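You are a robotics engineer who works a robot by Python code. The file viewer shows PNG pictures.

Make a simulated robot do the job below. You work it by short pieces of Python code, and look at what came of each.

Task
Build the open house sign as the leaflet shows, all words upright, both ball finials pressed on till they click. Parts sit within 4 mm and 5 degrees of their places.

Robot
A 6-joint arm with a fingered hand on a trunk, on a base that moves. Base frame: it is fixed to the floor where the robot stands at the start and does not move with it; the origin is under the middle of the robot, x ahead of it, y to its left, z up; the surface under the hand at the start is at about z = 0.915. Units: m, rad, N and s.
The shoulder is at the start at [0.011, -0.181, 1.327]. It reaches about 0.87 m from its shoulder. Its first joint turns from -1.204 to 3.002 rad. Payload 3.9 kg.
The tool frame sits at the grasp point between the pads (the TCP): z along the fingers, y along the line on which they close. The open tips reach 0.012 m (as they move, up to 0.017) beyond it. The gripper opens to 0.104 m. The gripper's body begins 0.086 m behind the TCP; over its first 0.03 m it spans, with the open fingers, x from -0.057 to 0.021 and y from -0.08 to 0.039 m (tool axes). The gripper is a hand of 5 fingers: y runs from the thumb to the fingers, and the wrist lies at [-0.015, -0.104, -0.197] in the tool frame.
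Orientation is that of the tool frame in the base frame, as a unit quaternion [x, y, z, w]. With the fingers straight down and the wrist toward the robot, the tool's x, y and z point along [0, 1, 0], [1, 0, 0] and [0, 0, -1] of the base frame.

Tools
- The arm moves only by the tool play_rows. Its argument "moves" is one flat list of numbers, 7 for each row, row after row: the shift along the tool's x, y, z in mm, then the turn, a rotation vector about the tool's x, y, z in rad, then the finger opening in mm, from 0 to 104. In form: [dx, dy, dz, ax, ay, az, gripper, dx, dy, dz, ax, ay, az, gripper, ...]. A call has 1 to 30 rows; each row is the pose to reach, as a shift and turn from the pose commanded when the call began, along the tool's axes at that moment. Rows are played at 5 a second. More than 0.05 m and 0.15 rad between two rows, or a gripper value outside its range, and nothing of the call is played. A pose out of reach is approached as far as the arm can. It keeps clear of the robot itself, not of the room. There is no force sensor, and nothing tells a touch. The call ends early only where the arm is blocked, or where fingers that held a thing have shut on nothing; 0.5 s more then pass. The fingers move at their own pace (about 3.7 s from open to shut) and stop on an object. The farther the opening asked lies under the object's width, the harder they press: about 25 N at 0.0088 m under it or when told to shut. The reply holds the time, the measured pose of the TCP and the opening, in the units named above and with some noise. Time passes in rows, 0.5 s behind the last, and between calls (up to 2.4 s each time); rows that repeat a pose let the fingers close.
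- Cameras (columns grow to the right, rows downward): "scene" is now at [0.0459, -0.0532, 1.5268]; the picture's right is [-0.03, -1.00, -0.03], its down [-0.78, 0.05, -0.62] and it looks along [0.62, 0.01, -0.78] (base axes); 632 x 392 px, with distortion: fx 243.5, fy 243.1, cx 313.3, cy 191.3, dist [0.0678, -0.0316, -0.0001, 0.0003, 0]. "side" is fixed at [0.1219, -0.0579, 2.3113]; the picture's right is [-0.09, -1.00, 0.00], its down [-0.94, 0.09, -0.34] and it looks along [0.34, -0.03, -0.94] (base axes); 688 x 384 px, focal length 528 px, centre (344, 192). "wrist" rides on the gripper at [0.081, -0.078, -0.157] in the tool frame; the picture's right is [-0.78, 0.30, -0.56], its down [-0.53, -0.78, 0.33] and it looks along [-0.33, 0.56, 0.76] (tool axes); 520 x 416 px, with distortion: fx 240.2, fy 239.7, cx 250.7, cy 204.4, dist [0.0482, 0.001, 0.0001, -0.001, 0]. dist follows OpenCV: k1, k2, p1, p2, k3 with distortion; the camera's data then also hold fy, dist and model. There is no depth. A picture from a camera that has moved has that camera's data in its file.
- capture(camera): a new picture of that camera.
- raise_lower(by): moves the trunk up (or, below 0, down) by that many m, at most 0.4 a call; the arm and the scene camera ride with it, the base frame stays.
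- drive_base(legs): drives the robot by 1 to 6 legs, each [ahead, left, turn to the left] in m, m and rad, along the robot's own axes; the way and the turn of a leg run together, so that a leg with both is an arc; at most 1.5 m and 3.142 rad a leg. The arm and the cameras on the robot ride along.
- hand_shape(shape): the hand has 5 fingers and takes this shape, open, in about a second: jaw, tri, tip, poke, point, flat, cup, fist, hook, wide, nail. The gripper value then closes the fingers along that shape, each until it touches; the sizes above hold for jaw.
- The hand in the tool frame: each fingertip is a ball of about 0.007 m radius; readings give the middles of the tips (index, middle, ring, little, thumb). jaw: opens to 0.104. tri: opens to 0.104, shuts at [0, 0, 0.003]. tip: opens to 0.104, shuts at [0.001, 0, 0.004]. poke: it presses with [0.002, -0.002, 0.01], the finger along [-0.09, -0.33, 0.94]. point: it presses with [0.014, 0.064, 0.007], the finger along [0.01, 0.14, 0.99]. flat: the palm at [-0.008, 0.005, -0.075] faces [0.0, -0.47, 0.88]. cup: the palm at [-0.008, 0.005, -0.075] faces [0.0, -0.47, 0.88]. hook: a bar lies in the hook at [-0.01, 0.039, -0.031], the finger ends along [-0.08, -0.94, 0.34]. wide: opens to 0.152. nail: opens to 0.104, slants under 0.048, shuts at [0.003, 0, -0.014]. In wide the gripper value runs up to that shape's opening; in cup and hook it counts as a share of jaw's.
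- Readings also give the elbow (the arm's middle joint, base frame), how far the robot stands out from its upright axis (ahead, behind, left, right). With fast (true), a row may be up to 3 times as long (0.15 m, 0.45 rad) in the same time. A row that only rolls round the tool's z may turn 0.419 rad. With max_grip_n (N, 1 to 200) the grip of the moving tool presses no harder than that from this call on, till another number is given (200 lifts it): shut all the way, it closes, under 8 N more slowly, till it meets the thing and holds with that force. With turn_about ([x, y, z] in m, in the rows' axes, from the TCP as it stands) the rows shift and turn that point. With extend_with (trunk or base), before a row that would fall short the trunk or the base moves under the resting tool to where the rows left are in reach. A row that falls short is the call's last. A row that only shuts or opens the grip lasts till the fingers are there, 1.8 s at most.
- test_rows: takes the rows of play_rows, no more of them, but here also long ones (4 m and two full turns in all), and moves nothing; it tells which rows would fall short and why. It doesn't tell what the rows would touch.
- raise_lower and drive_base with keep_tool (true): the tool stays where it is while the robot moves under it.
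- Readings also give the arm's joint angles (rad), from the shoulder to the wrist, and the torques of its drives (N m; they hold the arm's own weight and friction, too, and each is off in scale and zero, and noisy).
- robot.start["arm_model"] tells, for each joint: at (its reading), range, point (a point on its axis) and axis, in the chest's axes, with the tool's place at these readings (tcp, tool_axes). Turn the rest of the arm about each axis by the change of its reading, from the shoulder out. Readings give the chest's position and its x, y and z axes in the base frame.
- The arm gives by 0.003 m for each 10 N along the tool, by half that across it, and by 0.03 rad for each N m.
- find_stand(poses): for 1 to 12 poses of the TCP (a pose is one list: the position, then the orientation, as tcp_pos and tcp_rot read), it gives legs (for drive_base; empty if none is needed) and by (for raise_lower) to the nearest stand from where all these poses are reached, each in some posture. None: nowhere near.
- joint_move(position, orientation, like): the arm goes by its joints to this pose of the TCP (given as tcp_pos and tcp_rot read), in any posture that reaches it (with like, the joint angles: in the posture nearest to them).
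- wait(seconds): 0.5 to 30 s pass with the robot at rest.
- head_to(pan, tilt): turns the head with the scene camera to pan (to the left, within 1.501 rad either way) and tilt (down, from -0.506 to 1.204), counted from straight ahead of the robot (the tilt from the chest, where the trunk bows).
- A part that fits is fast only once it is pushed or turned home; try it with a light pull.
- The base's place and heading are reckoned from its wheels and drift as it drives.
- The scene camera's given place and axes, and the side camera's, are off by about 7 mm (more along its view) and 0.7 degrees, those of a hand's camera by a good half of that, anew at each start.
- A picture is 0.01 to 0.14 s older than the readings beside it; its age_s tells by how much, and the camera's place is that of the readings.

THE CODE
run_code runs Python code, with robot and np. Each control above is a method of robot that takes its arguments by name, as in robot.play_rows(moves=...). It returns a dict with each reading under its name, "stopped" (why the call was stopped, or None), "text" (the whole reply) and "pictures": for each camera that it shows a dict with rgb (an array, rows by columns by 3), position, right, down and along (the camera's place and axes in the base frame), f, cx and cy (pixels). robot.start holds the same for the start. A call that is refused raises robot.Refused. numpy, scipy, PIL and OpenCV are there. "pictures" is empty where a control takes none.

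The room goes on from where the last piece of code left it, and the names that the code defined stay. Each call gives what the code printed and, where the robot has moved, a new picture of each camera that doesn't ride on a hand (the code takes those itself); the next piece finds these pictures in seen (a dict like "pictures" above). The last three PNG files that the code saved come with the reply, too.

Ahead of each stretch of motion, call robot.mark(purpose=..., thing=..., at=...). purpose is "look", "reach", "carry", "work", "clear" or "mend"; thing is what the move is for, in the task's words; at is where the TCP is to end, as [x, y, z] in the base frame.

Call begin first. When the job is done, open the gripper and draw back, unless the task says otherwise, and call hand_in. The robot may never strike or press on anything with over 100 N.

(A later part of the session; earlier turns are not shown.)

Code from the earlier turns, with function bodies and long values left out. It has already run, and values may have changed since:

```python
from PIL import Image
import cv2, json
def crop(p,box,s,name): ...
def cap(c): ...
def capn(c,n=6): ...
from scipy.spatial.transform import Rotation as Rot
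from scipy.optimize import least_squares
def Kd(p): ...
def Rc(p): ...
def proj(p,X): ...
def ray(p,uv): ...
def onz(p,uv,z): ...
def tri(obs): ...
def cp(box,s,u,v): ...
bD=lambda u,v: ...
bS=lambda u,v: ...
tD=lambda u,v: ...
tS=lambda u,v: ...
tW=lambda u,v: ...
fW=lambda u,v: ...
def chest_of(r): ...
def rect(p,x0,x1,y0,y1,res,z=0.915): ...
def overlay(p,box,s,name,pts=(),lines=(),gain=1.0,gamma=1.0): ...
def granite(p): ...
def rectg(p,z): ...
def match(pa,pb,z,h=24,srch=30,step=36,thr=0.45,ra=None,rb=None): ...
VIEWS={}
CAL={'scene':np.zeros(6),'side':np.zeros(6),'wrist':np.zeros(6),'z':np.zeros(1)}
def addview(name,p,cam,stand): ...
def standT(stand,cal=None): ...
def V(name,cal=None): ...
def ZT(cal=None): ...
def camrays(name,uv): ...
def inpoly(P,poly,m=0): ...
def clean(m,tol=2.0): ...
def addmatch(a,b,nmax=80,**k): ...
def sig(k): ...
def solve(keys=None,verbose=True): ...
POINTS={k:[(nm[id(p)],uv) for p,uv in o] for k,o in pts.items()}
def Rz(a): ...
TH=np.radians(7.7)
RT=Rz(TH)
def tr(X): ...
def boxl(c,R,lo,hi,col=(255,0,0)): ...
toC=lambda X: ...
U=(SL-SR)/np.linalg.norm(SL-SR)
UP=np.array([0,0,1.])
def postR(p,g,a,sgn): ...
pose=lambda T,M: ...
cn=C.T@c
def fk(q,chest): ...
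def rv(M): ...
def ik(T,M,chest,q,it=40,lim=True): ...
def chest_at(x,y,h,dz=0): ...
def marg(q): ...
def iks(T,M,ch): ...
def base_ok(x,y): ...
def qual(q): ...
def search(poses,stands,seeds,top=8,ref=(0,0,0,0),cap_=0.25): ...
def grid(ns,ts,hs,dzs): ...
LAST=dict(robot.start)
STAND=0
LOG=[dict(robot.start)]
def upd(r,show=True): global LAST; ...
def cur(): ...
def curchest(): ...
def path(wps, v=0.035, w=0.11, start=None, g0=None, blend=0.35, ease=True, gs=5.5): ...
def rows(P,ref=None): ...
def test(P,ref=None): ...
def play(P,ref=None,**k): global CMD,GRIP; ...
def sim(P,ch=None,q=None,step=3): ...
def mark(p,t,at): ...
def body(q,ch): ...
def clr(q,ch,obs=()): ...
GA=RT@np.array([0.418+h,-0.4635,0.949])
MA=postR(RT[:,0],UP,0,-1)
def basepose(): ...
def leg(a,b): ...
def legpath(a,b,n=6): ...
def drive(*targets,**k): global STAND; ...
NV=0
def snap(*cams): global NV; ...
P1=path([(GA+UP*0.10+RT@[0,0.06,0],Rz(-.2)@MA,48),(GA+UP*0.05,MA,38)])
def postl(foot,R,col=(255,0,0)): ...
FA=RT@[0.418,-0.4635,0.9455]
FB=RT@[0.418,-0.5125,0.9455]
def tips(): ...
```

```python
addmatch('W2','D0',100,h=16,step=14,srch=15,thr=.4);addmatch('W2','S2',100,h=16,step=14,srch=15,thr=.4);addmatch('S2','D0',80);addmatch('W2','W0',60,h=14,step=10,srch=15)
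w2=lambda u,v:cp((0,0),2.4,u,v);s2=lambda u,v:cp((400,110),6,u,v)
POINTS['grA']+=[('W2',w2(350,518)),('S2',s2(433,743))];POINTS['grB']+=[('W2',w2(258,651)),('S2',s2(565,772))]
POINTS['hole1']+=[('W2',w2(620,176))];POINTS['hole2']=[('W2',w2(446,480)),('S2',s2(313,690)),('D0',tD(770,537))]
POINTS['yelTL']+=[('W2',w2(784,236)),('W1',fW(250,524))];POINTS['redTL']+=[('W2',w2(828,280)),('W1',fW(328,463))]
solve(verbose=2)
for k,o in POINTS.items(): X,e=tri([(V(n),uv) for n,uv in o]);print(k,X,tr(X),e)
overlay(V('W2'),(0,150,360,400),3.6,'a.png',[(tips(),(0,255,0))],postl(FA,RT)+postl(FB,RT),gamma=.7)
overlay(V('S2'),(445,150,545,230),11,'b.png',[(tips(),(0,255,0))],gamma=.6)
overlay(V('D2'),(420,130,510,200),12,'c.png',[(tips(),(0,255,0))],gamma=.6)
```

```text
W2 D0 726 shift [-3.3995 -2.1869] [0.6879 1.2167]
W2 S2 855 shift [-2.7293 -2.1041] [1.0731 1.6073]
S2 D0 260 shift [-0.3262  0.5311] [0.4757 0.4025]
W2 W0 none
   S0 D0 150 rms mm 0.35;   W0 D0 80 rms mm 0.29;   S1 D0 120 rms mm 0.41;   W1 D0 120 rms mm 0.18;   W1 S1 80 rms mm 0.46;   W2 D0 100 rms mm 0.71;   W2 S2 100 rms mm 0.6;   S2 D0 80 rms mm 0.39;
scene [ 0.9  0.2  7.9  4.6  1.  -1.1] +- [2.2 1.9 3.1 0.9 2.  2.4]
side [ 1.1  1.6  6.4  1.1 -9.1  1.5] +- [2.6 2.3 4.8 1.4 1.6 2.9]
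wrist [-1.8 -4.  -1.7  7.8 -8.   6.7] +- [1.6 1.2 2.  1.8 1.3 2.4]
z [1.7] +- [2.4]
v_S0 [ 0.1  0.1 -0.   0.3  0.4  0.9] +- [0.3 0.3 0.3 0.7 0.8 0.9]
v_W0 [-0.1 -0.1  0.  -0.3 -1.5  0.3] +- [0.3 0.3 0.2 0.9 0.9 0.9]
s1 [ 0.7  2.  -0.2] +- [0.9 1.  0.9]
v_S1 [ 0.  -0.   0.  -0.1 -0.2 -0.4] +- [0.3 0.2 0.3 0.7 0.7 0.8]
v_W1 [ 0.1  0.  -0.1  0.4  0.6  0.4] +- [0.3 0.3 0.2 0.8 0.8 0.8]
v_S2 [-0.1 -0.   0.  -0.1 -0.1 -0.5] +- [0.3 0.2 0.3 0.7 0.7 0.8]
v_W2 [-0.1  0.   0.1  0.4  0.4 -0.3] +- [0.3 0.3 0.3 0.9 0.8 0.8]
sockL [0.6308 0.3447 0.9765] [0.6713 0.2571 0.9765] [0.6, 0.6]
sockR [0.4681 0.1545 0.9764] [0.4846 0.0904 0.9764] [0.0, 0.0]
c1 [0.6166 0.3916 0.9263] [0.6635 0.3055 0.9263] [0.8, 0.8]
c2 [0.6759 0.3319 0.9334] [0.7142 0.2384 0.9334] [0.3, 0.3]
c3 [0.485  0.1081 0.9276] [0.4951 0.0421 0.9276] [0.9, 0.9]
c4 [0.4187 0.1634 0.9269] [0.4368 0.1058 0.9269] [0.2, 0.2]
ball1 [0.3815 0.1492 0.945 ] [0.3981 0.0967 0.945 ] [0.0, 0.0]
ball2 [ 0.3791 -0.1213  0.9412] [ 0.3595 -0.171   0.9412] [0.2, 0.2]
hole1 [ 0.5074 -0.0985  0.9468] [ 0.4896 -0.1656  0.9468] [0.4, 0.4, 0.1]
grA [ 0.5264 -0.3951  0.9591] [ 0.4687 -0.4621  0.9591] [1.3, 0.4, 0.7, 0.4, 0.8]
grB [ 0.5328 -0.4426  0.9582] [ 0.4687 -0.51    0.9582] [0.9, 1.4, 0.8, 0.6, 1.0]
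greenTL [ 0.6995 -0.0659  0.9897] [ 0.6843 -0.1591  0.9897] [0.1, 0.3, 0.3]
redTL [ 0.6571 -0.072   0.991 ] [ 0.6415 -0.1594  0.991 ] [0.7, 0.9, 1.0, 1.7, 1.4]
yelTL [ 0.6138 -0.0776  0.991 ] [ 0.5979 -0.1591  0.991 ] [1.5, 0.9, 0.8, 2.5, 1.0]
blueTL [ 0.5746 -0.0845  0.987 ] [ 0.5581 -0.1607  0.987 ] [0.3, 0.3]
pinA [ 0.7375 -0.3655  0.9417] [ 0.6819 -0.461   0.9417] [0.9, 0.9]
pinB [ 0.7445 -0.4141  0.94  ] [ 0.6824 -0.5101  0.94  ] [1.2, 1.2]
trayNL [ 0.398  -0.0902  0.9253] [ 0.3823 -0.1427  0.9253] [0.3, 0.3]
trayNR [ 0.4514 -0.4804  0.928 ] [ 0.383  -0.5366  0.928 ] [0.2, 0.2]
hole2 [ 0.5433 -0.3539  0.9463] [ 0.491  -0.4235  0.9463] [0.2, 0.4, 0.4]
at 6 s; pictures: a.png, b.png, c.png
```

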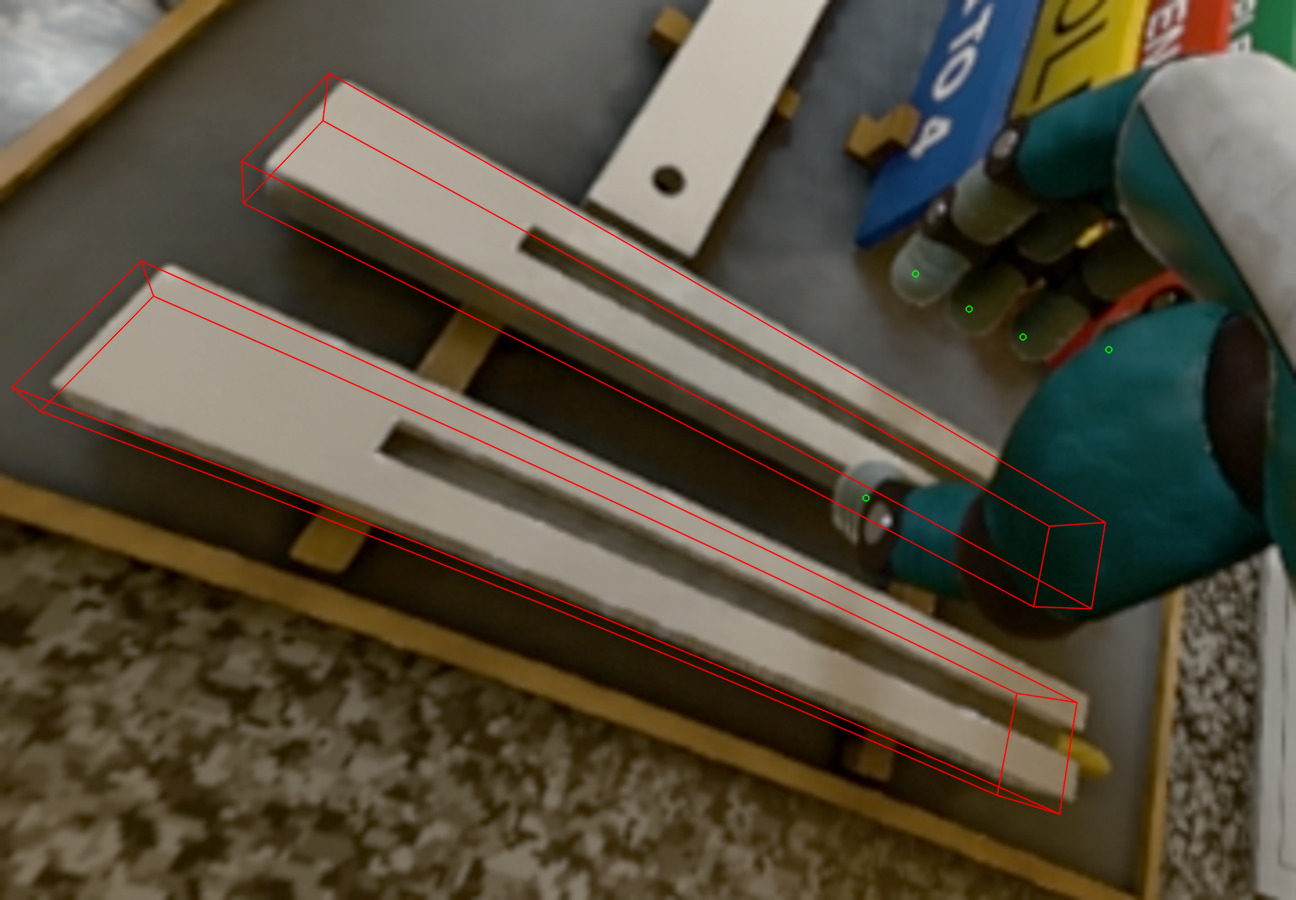

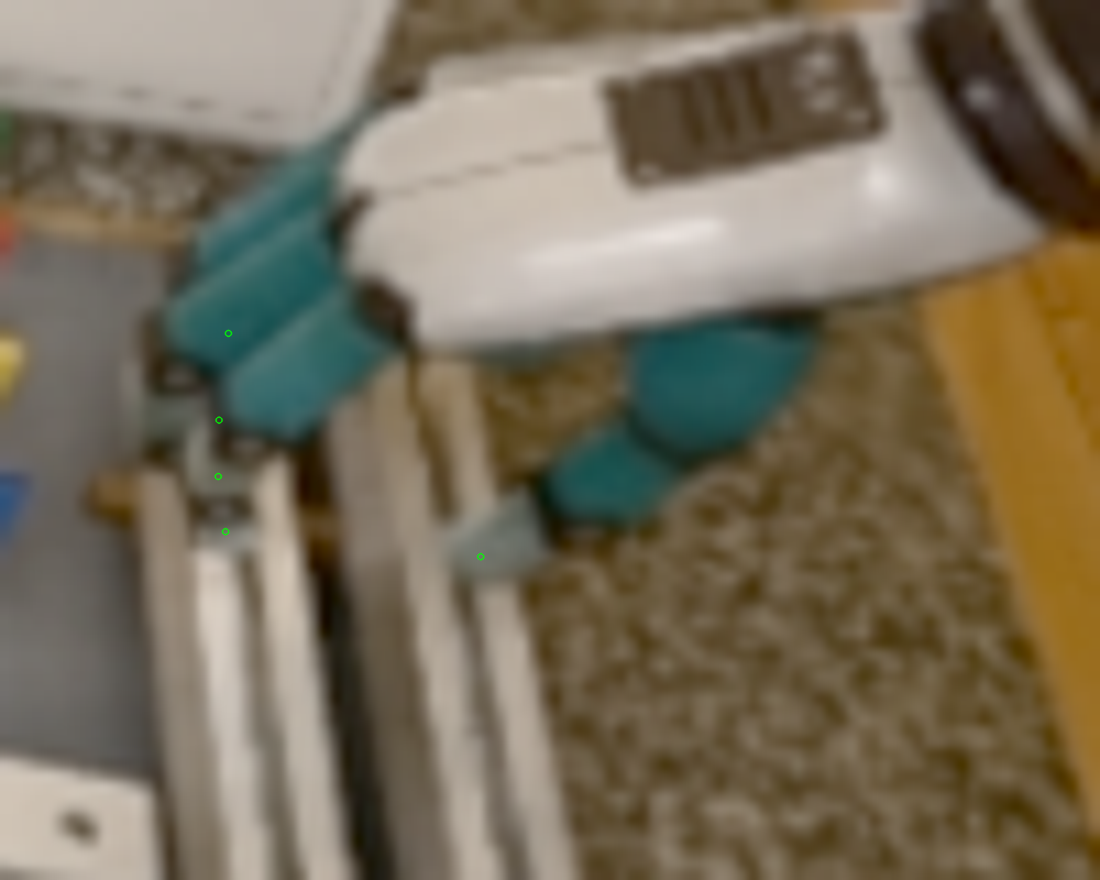

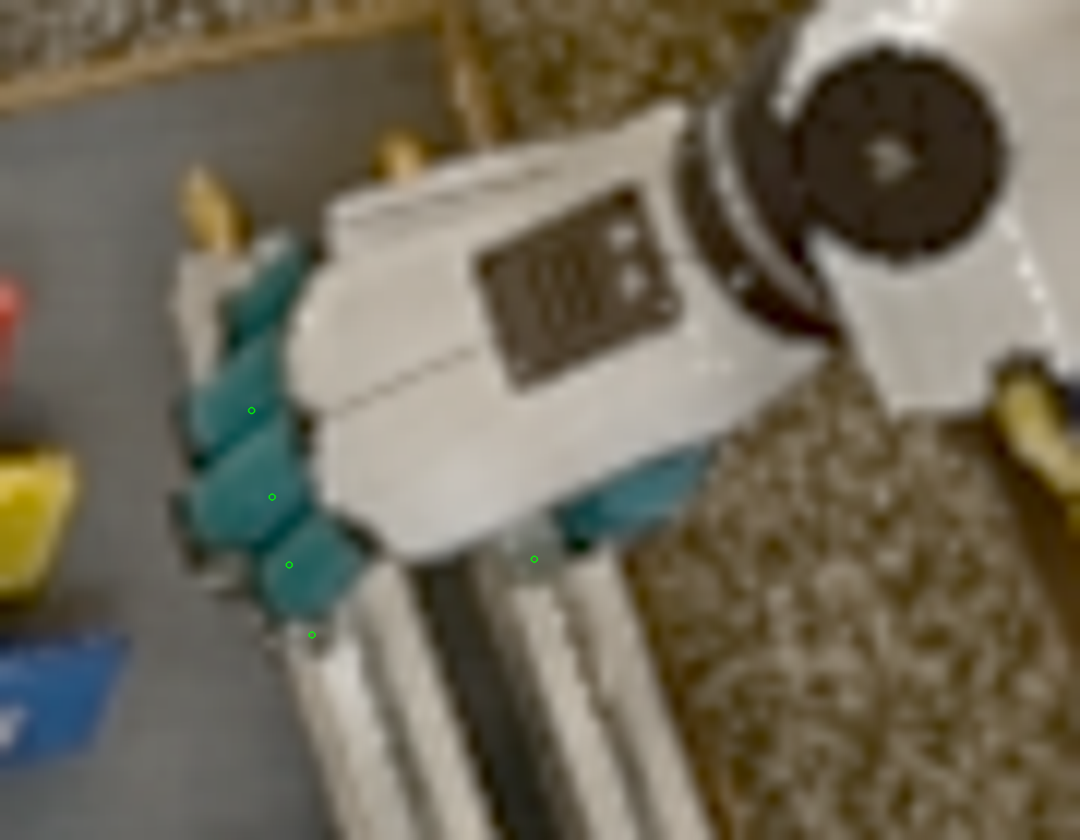

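```python
def edgefit(model,x0,sg,iters=(3,2,1.5,1.5),minc=2.0,verbose=True,n=10):
    # model(x) -> list of (viewname, A, B[, polarity]); edges searched along their normals
    x0=np.array(x0,float);sg=np.array(sg,float);x=x0.copy()
    names={e[0] for e in model(x)};vs={k:V(k) for k in names}
    im={k:cv2.GaussianBlur(vs[k]['rgb'].astype(np.float32),(0,0),0.5) for k in names}
    ss=np.linspace(.08,.92,n)[:,None]
    for rad in iters:
        obs=[]
        for e in model(x):
            p=vs[e[0]];X=e[1]+(e[2]-e[1])*ss;u=proj(p,X);t=proj(p,X+(e[2]-e[1])*.01)-u;t/=np.linalg.norm(t,axis=1,keepdims=True);nn=np.c_[-t[:,1],t[:,0]]
            o=np.arange(-rad-.75,rad+.76,.125);prof=0
            for dt in(-.7,0,.7):
                pp=u[:,None]+nn[:,None]*o[None,:,None]+dt*t[:,None]
                prof=prof+cv2.remap(im[e[0]],pp[...,0].astype(np.float32),pp[...,1].astype(np.float32),cv2.INTER_CUBIC)/3
            gr=np.linalg.norm(prof[:,8:]-prof[:,:-8],axis=2)/1.73;oo=o[4:-4];k=gr.argmax(1)
            H,W_=im[e[0]].shape[:2]
            ok=(k>0)&(k<len(oo)-1)&(gr.max(1)>minc)&(u[:,0]>3)&(u[:,1]>3)&(u[:,0]<W_-4)&(u[:,1]<H-4)
            wgt=min(1,np.linalg.norm(u[-1]-u[0])/(2*n))**.5
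            obs.append((u+nn*oo[k][:,None],nn,ok*wgt))
        def res(y,split=False):
            out=[((proj(vs[e[0]],e[1]+(e[2]-e[1])*ss)-u)*nn).sum(1)*ok/0.35 for e,(u,nn,ok) in zip(model(x0+y*sg),obs)]
            return out if split else np.concatenate(out+[y])
        s=least_squares(res,(x-x0)/sg,loss='soft_l1');x=x0+s.x*sg
    if verbose:
        print('fit',x,'\n +-',np.sqrt(np.diag(np.linalg.inv(s.jac.T@s.jac)))*sg)
        print(' edges',[(e[0],int((o[2]>0).sum()),round(float(np.median((r/np.maximum(o[2],1e-9))[o[2]>0])*.35),2) if (o[2]>0).any() else None) for e,o,r in zip(model(x),obs,res(s.x,True))])
    return x
def show(model,x,name,fn,pad=25,size=1000,gamma=.7,extra=(),pts=()):
    E=[e for e in model(x) if e[0]==name];L=[(e[1]+(e[2]-e[1])*np.linspace(0,1,8)[:,None],(255,0,0)) for e in E]+list(extra)
    p=V(name);u=proj(p,np.vstack([l[0] for l in L]));H,W_=p['rgb'].shape[:2]
    box=(int(max(0,u[:,0].min()-pad)),int(max(0,u[:,1].min()-pad)),int(min(W_,u[:,0].max()+pad)),int(min(H,u[:,1].max()+pad)))
    s=max(1,int(size/max(box[2]-box[0],box[3]-box[1])));print(name,box,s);return overlay(p,box,s,fn,pts,L,gamma=gamma)
def mposts(x):
    yA,yB,zt,w,x0,L,tA,tB=x;E=[]
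    for y,t,nme in((yA,tA,'A'),(yB,tB,'B')):
        f=lambda a,b,c:RT@np.array([x0+a,y+b*w/2+t*(a-.135),zt-c*w])
        e=0.12 if nme=='A' else 0.2
        E+=[('W2',f(0.005,1,0),f(0.04 if nme=='A' else .17,1,0)),('W2',f(0.005,-1,0),f(e,-1,0)),('W2',f(0,-.8,0),f(0,.8,0))]
        if nme=='A': E+=[('W2',f(0.08,1,0),f(0.17,1,0))]
        else: E+=[('W2',f(L,-1,0),f(L,-.4,0)),('W2',f(L,1,0),f(L,.4,0))]
        E+=[('S1',f(0,-1,0),f(L,-1,0)),('S2',f(0,-1,0),f(.13,-1,0)),('D1',f(0,-1,0),f(L,-1,0)),('W0',f(0.02,-1,0),f(0.09,-1,0))]
        if nme=='A': E+=[('W0',f(0.02,1,1),f(0.045,1,1)),('W0',f(0.15,1,1),f(0.23,1,1)),('S1',f(0.09,1,1),f(L,1,1))]
    return E
xp=edgefit(mposts,[-.462,-.510,.959,.0245,.421,.236,0,0],[.003,.003,.003,.002,.003,.003,.02,.02])
show(mposts,xp,'W2','a.png');
```

```text
fit [-0.4618 -0.5099  0.9586  0.0239  0.4213  0.2359  0.0072  0.0064] 
 +- [0.0001 0.0001 0.0001 0.0001 0.0001 0.0002 0.001  0.0011]
 edges [('W2', 10, 0.1), ('W2', 10, -0.1), ('W2', 10, 0.27), ('W2', 10, -0.01), ('S1', 10, 0.0), ('S2', 10, -0.0), ('D1', 10, 0.0), ('W0', 10, -0.13), ('W0', 10, -0.23), ('W0', 10, 0.09), ('S1', 10, 0.11), ('W2', 10, -0.05), ('W2', 10, -0.1), ('W2', 10, -0.28), ('W2', 10, -0.13), ('W2', 10, -0.12), ('S1', 10, 0.18), ('S2', 10, 0.24), ('D1', 10, 0.13), ('W0', 9, -0.01)]
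W2 (0, 149, 326, 396) 3
at 6 s; pictures: a.png
```

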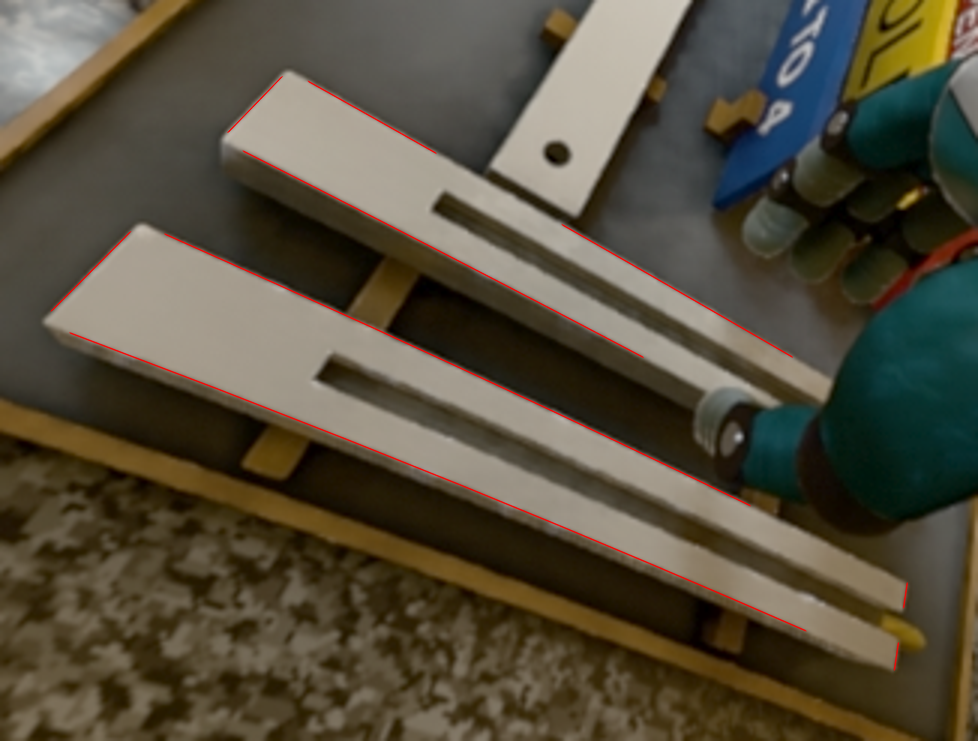

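```python
RP=Rz(TH+0.007);MA=postR(RP[:,0],UP,0,-1)
GA=RT@[0.5563,-0.4618,0.954];off=RT[:,1]*0.002
mark('reach','first post',GA)
P=path([(GA+off+UP*0.025,MA,33.5),(GA+off,MA,33.5)],v=0.012)
play(P)
snap('wrist','scene')
overlay(V('W3'),(100,120,360,330),4,'a.png',[(tips(),(0,255,0))],gamma=.7);print(tr(tips()))
```

```text
t 8.2 stop None tcp [ 0.6153 -0.3794  0.9527] w 0.0335 q [0.452, 0.773, 0.0, 1.356, 1.332, -1.728, -1.279] tau [11.76, 10.35, 0.43, 6.73, -0.05, 0.45, -0.03]
   err mm [ 2.4  1.7 -1.3] deg [ 0.11  0.01 -0.2 ]
['W3', 'S3']
[[ 0.5531 -0.4341  0.949 ]
 [ 0.57   -0.4342  0.9482]
 [ 0.5857 -0.4329  0.9527]
 [ 0.6024 -0.4331  0.9642]
 [ 0.5592 -0.4833  0.9502]]
at 8 s; pictures: scene, side, a.png
```

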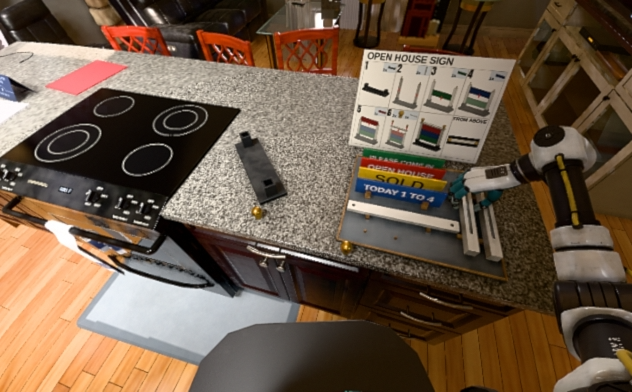

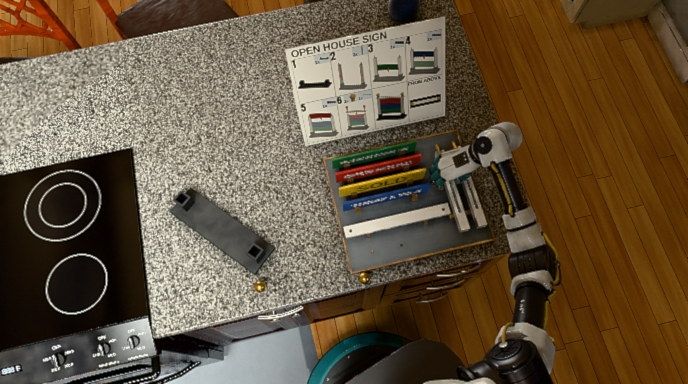

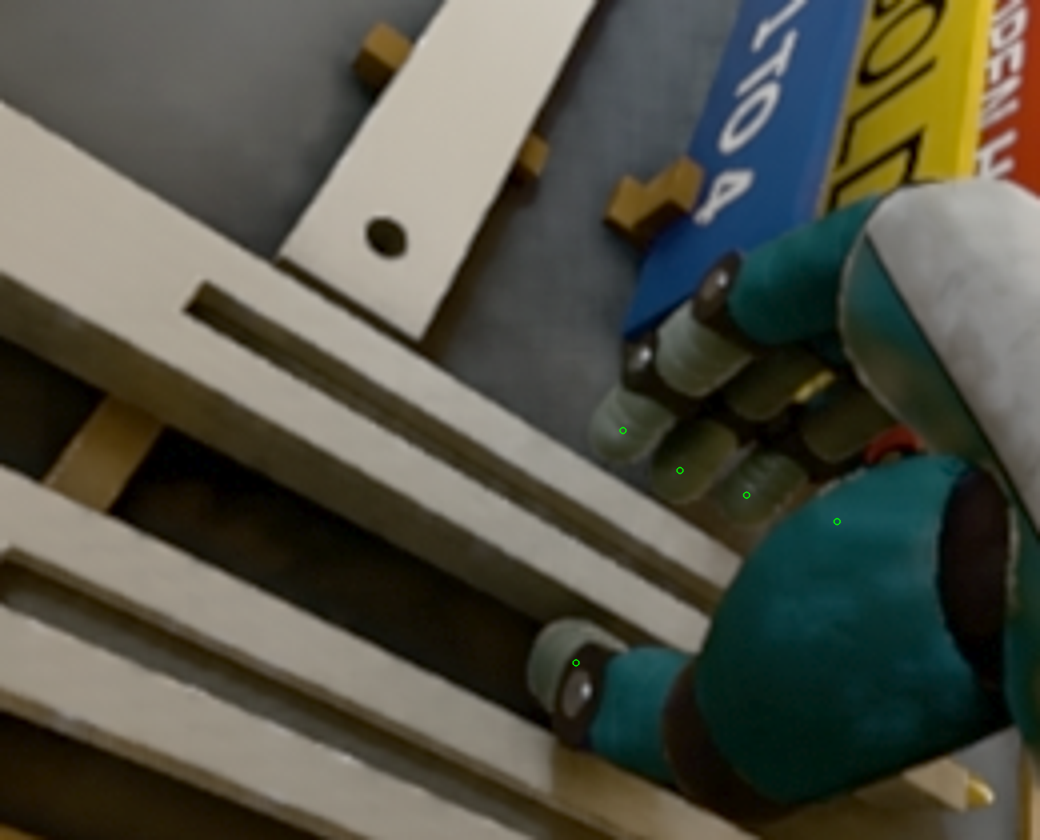

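```python
prs=[(VIEWS['W0']['raw'],LOG[0]),(VIEWS['W1']['raw'],LOG[1]),(VIEWS['W2']['raw'],LOG[2]),(VIEWS['W3']['raw'],LOG[3])]
ms=[]
for p,r in prs:
    M=Rot.from_quat(r['tcp_rot']).as_matrix();ms.append(np.r_[M.T@(p['position']-r['tcp_pos']),rv(M.T@Rc(p))])
print(np.array(ms))
MOUNT=np.mean(ms,0)
def tcp_of(p):
    M=Rc(p)@Rot.from_rotvec(MOUNT[3:]).as_matrix().T;return p['position']-M@MOUNT[:3],M
p=cap('wrist');print(tcp_of(p)[0],LAST['tcp_pos'],np.degrees(rv(Rc(p)@Rc(VIEWS['W3']['raw']).T)))
print(cap('scene')['position'],VIEWS['S3']['raw']['position'],VIEWS['S2']['raw']['position'],VIEWS['S1']['raw']['position'])
```

```text
[[ 0.0798 -0.0777 -0.1577 -0.6724  0.6728  2.5079]
 [ 0.0813 -0.0787 -0.1561 -0.6728  0.6736  2.5053]
 [ 0.0808 -0.0782 -0.1578 -0.676   0.67    2.5041]
 [ 0.082  -0.0787 -0.1573 -0.6731  0.6706  2.5076]]
[ 0.6137 -0.3822  0.9527] [0.6147, -0.3814, 0.9527] [0. 0. 0.]
[ 0.0913 -0.175   1.5262] [ 0.0913 -0.175   1.5262] [ 0.0909 -0.1752  1.5262] [ 0.0912 -0.1718  1.5262]
at 8 s; pictures: none, as the robot has not moved
```

```python
RAW=None
def refresh():
    global RAW
    RAW=cap('wrist')
def upd(r,show=True):
    global LAST,MOUNT
    LAST=r;LOG.append({k:v for k,v in r.items() if k!='pictures'});refresh()
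    M=Rot.from_quat(r['tcp_rot']).as_matrix();ms.append(np.r_[M.T@(RAW['position']-r['tcp_pos']),rv(M.T@Rc(RAW))])
    if show: print('t',r.get('clock'),'stop',r['stopped'],'tcp',cur()[0],'w',r['grip_width'],'q',r['joint angles'],'tau',r['joint torques'])
    return r
def cur():
    Rs,ts=standT(STAND);T,M=tcp_of(RAW);return Rs@T+ts,Rs@M
def tcpv(name):
    Rs,ts=standT(VIEWS[name]['stand']);T,M=tcp_of(VIEWS[name]['raw']);return Rs@T+ts,Rs@M
_sig=sig
def sig(k): return np.array([.0001]*3+[.0004]*3) if k.startswith('v_') else _sig(k)
refresh();T,M=cur();print(tr(T))
G=RT@[tr(T)[0],-0.4618,0.9535]
mark('reach','first post',G)
play([((T+G)/2,MA,28),(G,MA,23),(G,MA,12),(G,MA,12)])
print(LAST['fingertips'])
snap('wrist')
overlay(V('W4'),(0,80,360,330),3,'a.png',[(tips(),(0,255,0))],gamma=.7);
```

```text
[ 0.5578 -0.4591  0.9527]
t 9.6 stop None tcp [ 0.616  -0.3823  0.9519] w 0.0215 q [0.464, 0.77, 0.0, 1.339, 1.325, -1.74, -1.299] tau [12.58, 9.18, 0.52, 6.84, 0.05, 0.37, -0.09]
   err mm [ 1.4  0.6 -1.6] deg [-0.18  0.    0.42]
[[0.0052, 0.0182, 0.0037], [-0.0124, 0.0169, 0.002], [-0.0275, 0.0168, 0.0004], [-0.0423, 0.0154, -0.0121], [0.0017, -0.0145, 0.0015]]
['W4']
at 10 s; pictures: scene, side, a.png
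```

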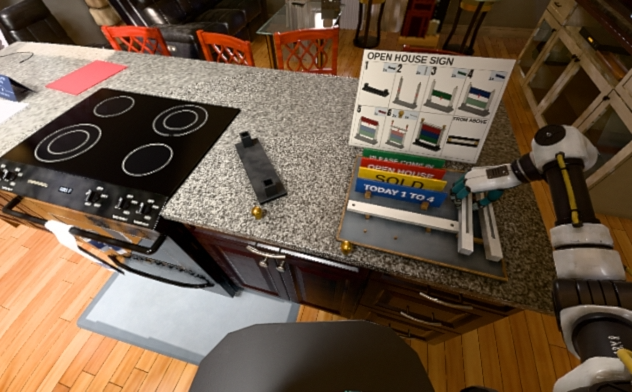

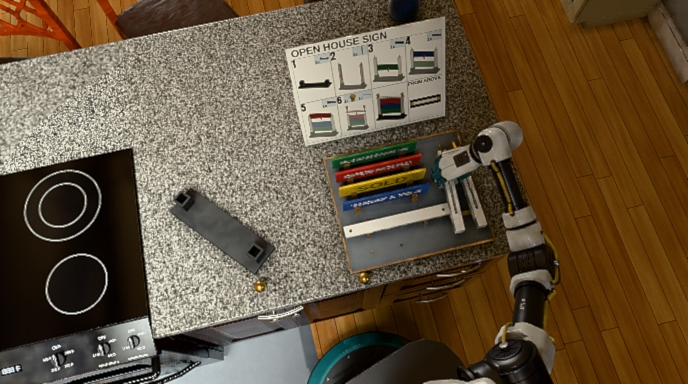

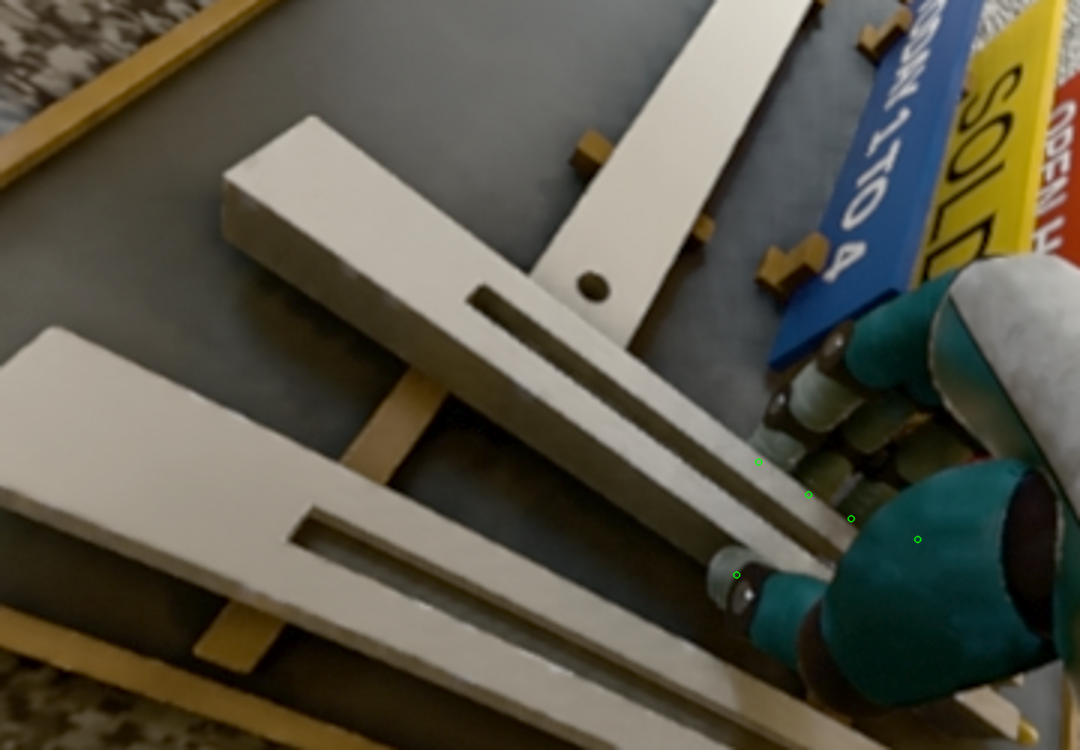

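```python
refresh();snap('wrist','scene','side')
def frame(x,T,M): return T+M@x[:3],M@Rot.from_rotvec(x[3:6]).as_matrix()
# post frame: x toward pin, y left, z groove; origin 0.135 from the foot
def pe(name,O,R,a0,a1,b,c): return (name,O+R@[a0-.135,b*.012,c*.012],O+R@[a1-.135,b*.012,c*.012])
def px(name,O,R,a,b0,c0,b1,c1): return (name,O+R@[a-.135,b0*.012,c0*.012],O+R@[a-.135,b1*.012,c1*.012])
w4=lambda u,v:cp((0,80),3,u,v)
O0=RT@[0.5563,-0.4618,0.9466]
mp=np.array([[0,.012,.012],[0,-.012,.012],[0,-.012,-.012],[.047,.004,.012],[.047,-.004,.012]])-[.135,0,0]
uv=np.array([w4(312,114),w4(222,176),w4(223,236),w4(484,284),w4(466,301)])
def r_(x):
    O,R=frame(x,O0,RP);return np.r_[(proj(V('W4'),O+mp@R.T)-uv).ravel(),x[:3]/.003,x[3:]/.1]
x=least_squares(r_,np.zeros(6)).x;print(x,r_(x))
O,R=frame(x,O0,RP);L=postl(O-R[:,0]*.135,R)
overlay(V('W5'),(0,80,400,380),3,'a.png',[(tips(),(0,255,0))],L,gamma=.7);
overlay(V('S5'),(420,150,540,275),8,'b.png',[(tips(),(0,255,0))],L,gamma=.7);
Image.fromarray(np.hstack([overlay(V(n),(400,130,500,250),6,None) for n in('D2','D5')])).save('c.png')
```

```text
['W5', 'S5', 'D5']
[-0.0006  0.002   0.0004 -0.0044  0.0033 -0.085 ] [ 0.6276 -0.1754 -0.0676  0.0733 -0.3114  0.2926  0.4396 -1.1066 -0.7121  1.0183 -0.1915  0.6801  0.1439 -0.0437  0.033  -0.85  ]
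at 10 s; pictures: a.png, b.png, c.png
```

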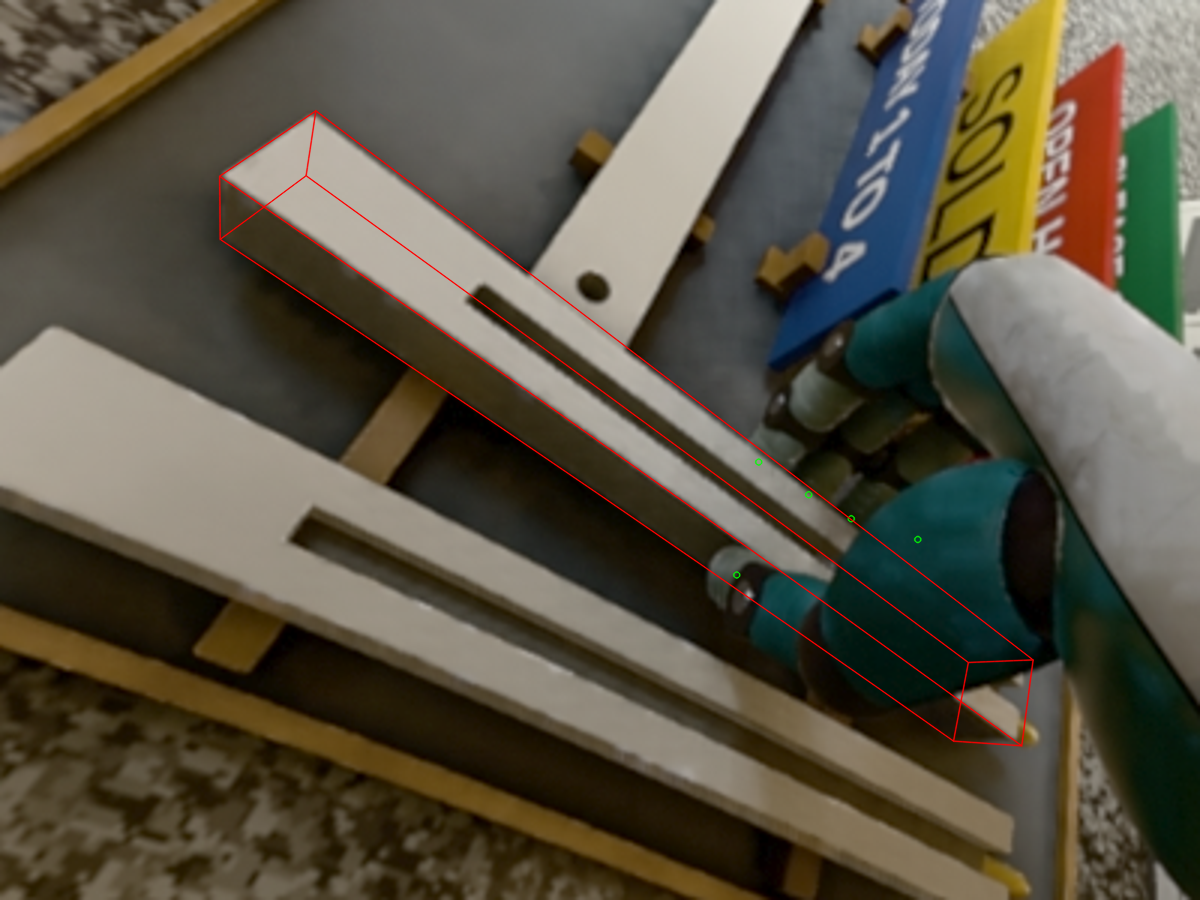

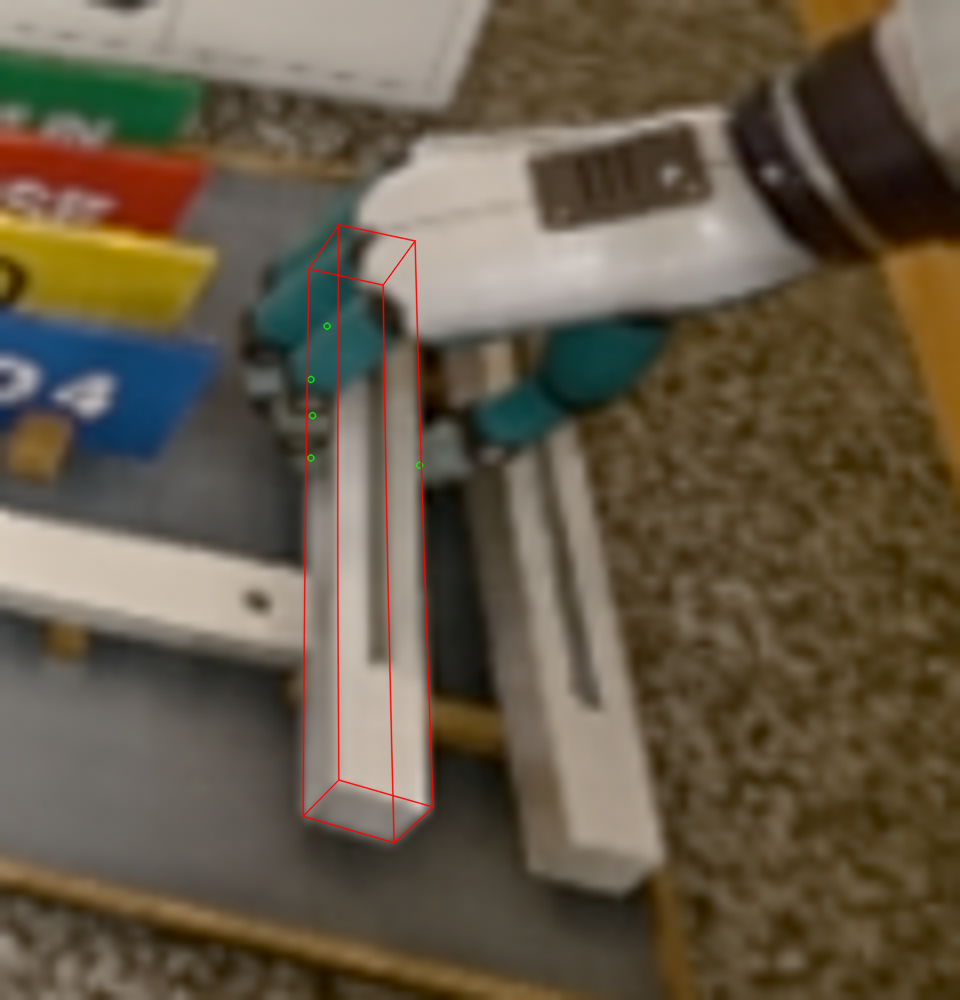

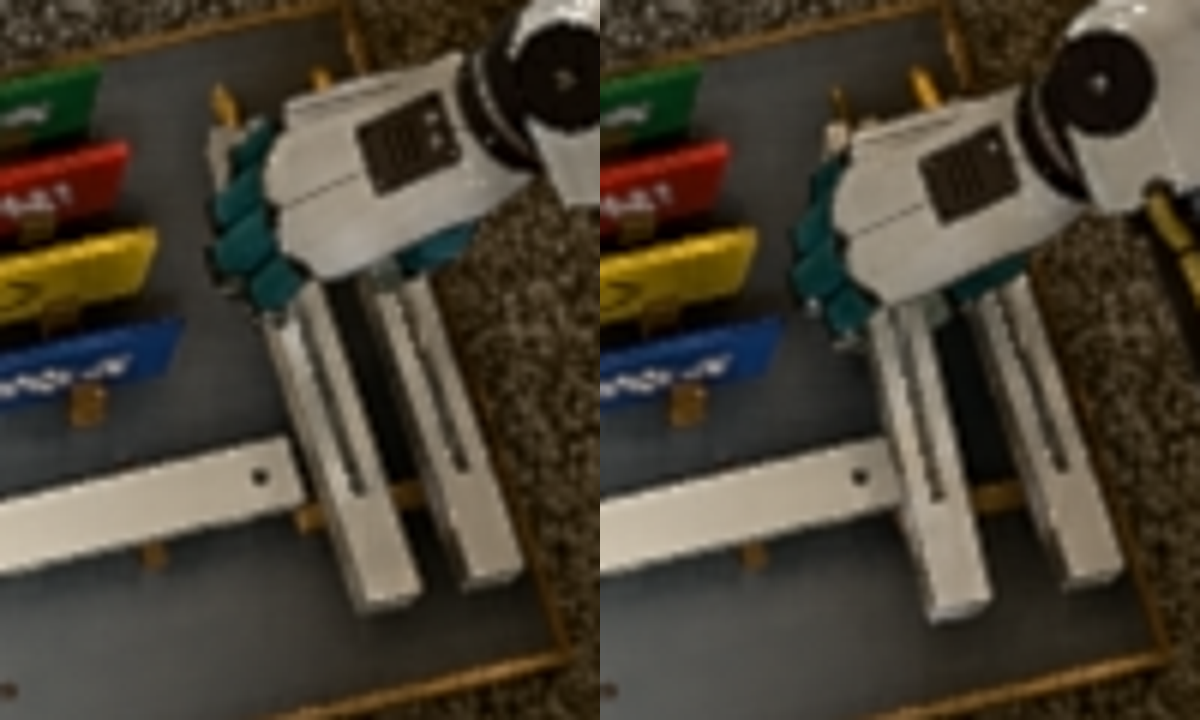

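```python
T,M=cur()
mark('carry','first post',[0.63,0.345,1.065])
P=path([(T+UP*0.02,M,12,0.012),(T+UP*0.115,M,12,0.03)]);sim(P);test(P)
play(P);print(LAST['fingertips'])
TILT=Rot.from_rotvec([0.031,-0.0125,0]).as_matrix()
def chest_at(x,y,h,dz=0): R=Rz(h)@TILT;return np.array([x,y,0])+R@(cn+[0,0,dz]),R
```

```text
0 [ 0.616 -0.382  0.955] [ 0.45  0.79  0.    1.37  1.35 -1.74 -1.27] m 0.27  elbow [ 0.33 -0.5   1.12]
3 [ 0.616 -0.382  1.009] [ 0.49  0.85  0.    1.46  1.43 -1.8  -1.17] m 0.21  elbow [ 0.34 -0.52  1.14]
6 [ 0.616 -0.382  1.067] [ 0.57  0.9   0.    1.52  1.5  -1.87 -1.06] m 0.13  elbow [ 0.35 -0.52  1.16]
7 rows: every row is in reach

t 11.6 stop None tcp [ 0.6177 -0.3806  1.0686] w 0.0211 q [0.592, 0.874, 0.0, 1.496, 1.468, -1.887, -1.073] tau [12.75, 9.23, 0.28, 6.06, 0.1, 0.61, -0.04]
   err mm [1.7 1.7 1.7] deg [ 0.19 -0.23 -0.09]
[[0.0052, 0.0182, 0.0037], [-0.0124, 0.0169, 0.002], [-0.0275, 0.0168, 0.0004], [-0.0423, 0.0154, -0.0121], [0.0008, -0.015, 0.0022]]
at 12 s; pictures: scene, side
```

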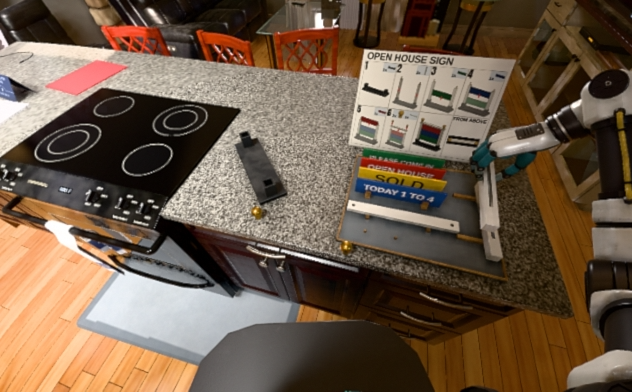

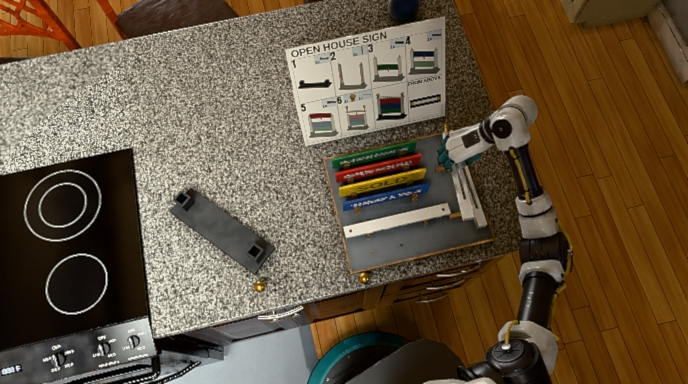

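```python
T5,M5=tcpv('W5');xin=np.r_[M5.T@(O-T5),rv(M5.T@R)];print(xin)
refresh();snap('wrist','scene','side')
T,M=cur();O,R=frame(xin,T,M);L=postl(O-R[:,0]*.135,R)
overlay(V('W6'),(0,80,400,380),3,'a.png',[(tips(),(0,255,0))],L,gamma=.7);
def around(name,X,fn,L=(),pad=25,size=1000,gamma=.7,pts=()):
    p=V(name);u=proj(p,np.array(X));H,W_=p['rgb'].shape[:2]
    box=(int(max(0,u[:,0].min()-pad)),int(max(0,u[:,1].min()-pad)),int(min(W_,u[:,0].max()+pad)),int(min(H,u[:,1].max()+pad)))
    s=max(1,int(size/max(box[2]-box[0],box[3]-box[1])));print(name,box,s);return overlay(p,box,s,fn,pts,L,gamma=gamma)
XX=np.vstack([l[0] for l in L]);around('S6',XX,'b.png',L);around('D6',XX,'c.png',L)
SL=np.array([0.6308,0.3447,0.9765]);SR=np.array([0.4681,0.1545,0.9765])
def toolfor(O,R,xin):
    M=R@Rot.from_rotvec(xin[3:6]).as_matrix().T;return O-M@xin[:3],M
RL=np.array([UP,np.cross(-U,UP),-U]).T
Tp,Mp=toolfor(SL+UP*(0.135-0.045),RL,xin)
o=search([(Tp,Mp),(Tp+UP*0.08,Mp)],grid([-.04,0.0],np.arange(0,.3,.04),np.arange(.3,1.,.05),[0]),[[.5,.3,0,1.4,1.5,-.9,-2.6]],10,ref=(*basepose(),0),cap_=.33)
```

```text
[ 0.0035  0.0017  0.0049  0.145  -3.1353 -0.0021]
['W6', 'S6', 'D6']
S6 (452, 121, 525, 255) 7
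D6 (417, 104, 499, 244) 7
  m 0.34 [0.   0.   0.75 0.  ] [ 0.56  0.15  0.    1.38  1.26 -0.89 -2.67] [ 0.62  0.14  0.    1.53  1.11 -0.98 -2.43] elb [ 0.32 -0.06  1.06]
  m 0.38 [0.  0.  0.8 0. ] [ 0.51  0.21  0.    1.45  1.28 -0.86 -2.62] [ 0.58  0.21  0.    1.59  1.12 -0.95 -2.38] elb [ 0.33 -0.07  1.05]
  m 0.43 [0.   0.   0.85 0.  ] [ 0.46  0.28  0.    1.51  1.3  -0.81 -2.58] [ 0.53  0.28  0.    1.65  1.14 -0.9  -2.33] elb [ 0.34 -0.08  1.05]
  m 0.37 [-0.01  0.04  0.75  0.  ] [ 0.49  0.24  0.    1.48  1.34 -0.9  -2.63] [ 0.56  0.24  0.    1.62  1.2  -0.98 -2.39] elb [ 0.32 -0.06  1.05]
  m 0.33 [-0.01  0.04  0.7   0.  ] [ 0.54  0.18  0.    1.42  1.31 -0.94 -2.68] [ 0.6   0.17  0.    1.56  1.18 -1.02 -2.44] elb [ 0.31 -0.05  1.06]
  m 0.47 [0.  0.  0.9 0. ] [ 0.41  0.35  0.    1.56  1.32 -0.76 -2.53] [ 0.48  0.37  0.    1.7   1.16 -0.85 -2.27] elb [ 0.35 -0.09  1.05]
  m 0.34 [-0.04 -0.01  0.9   0.  ] [ 0.53  0.38  0.    1.37  1.44 -0.79 -2.66] [ 0.58  0.4   0.    1.52  1.27 -0.86 -2.39] elb [ 0.34 -0.08  1.07]
  m 0.41 [-0.01  0.04  0.8   0.  ] [ 0.44  0.31  0.    1.54  1.36 -0.85 -2.59] [ 0.51  0.32  0.    1.68  1.22 -0.93 -2.34] elb [ 0.33 -0.07  1.05]
  m 0.45 [0.   0.   0.95 0.  ] [ 0.35  0.43  0.    1.62  1.34 -0.7  -2.48] [ 0.42  0.46  0.    1.75  1.17 -0.79 -2.22] elb [ 0.36 -0.1   1.05]
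  m 0.35 [-0.01  0.08  0.7   0.  ] [ 0.48  0.28  0.    1.49  1.4  -0.94 -2.65] [ 0.54  0.28  0.    1.64  1.27 -1.01 -2.41] elb [ 0.31 -0.04  1.05]
at 12 s; pictures: a.png, b.png, c.png
```

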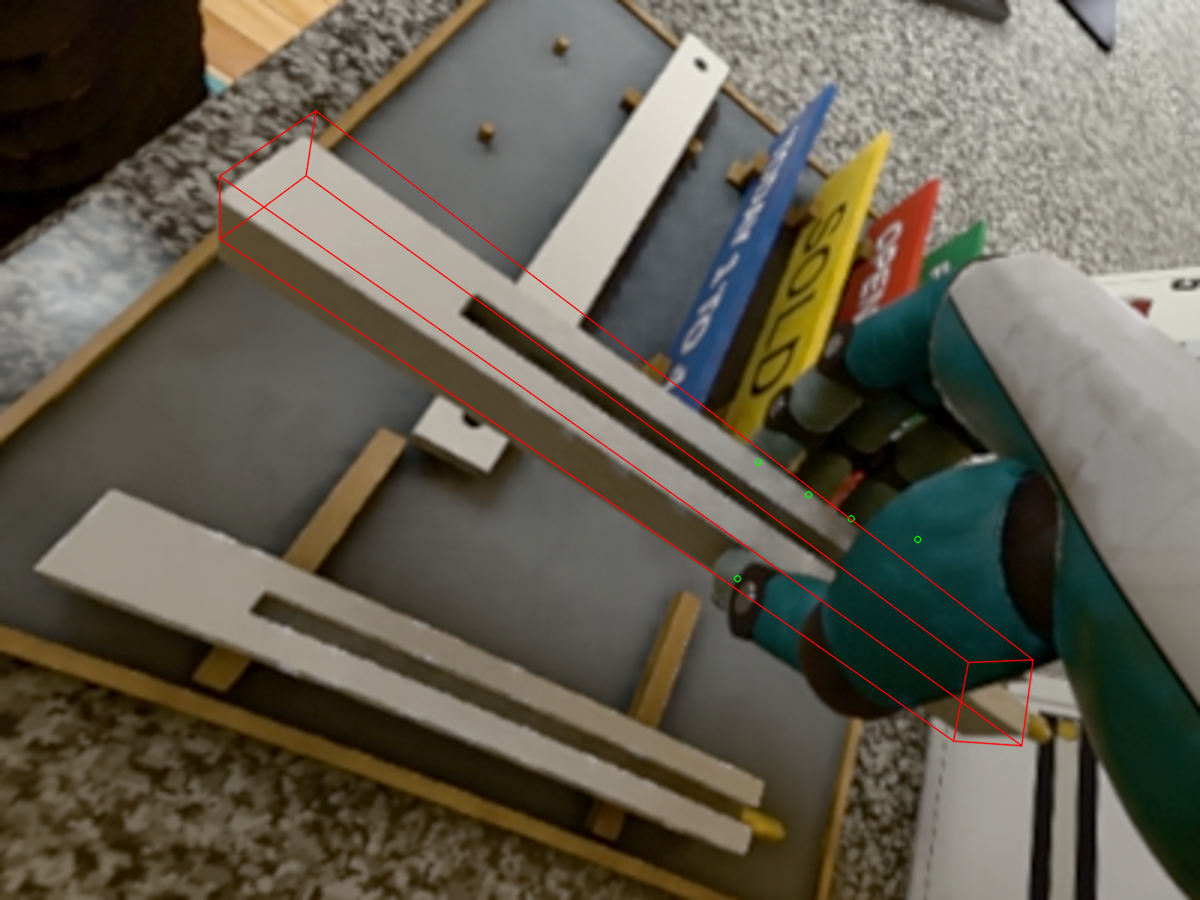

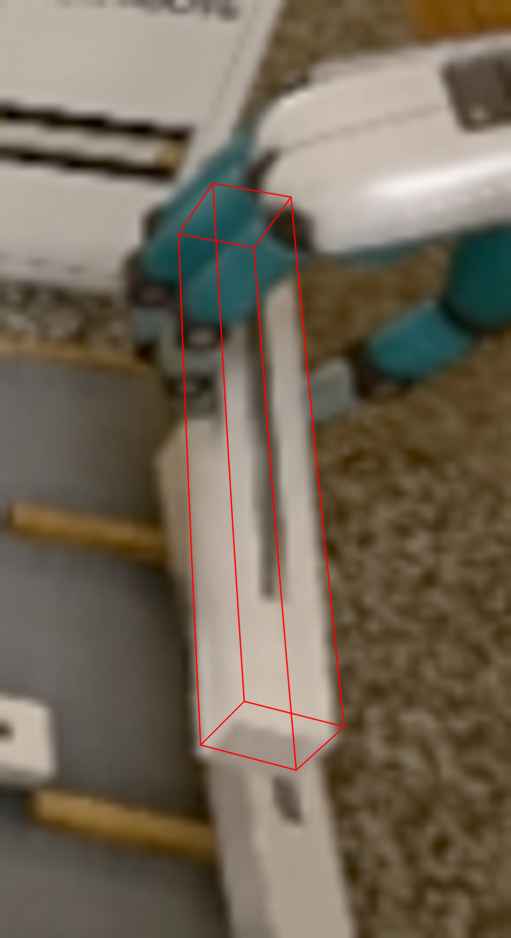

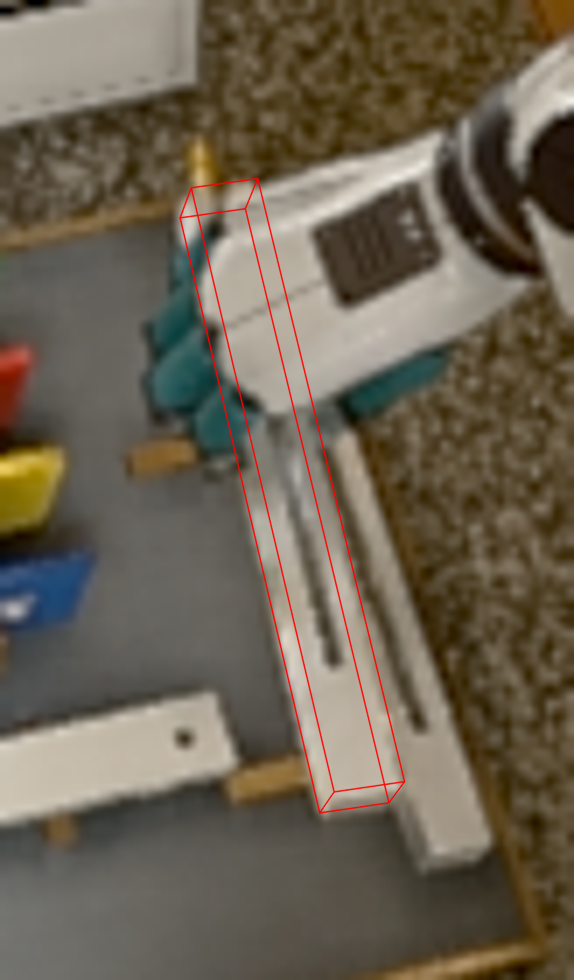

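```python
mark('carry','first post',[0.63,0.345,1.065])
drive((-0.008,0.05,0.78));print(LAST['fingertips'])
```

```text
t 13.9 stop None tcp [0.6227 0.0331 1.0632] w 0.0213 q [0.56, 0.946, 0.0, 1.426, 1.541, -1.855, -1.161] tau [13.08, 11.51, 0.61, 5.3, 0.03, 0.3, -0.13]
base [-0.0139  0.0562  0.7708] chest [-0.0295, 0.0345, 1.3249] [0.0052, 0.0003, 1.0]
[[0.0052, 0.0182, 0.0037], [-0.0114, 0.018, 0.0035], [-0.0266, 0.0173, -0.0002], [-0.0423, 0.0154, -0.0121], [-0.0003, -0.0151, 0.0023]]
at 14 s; pictures: scene, side
```

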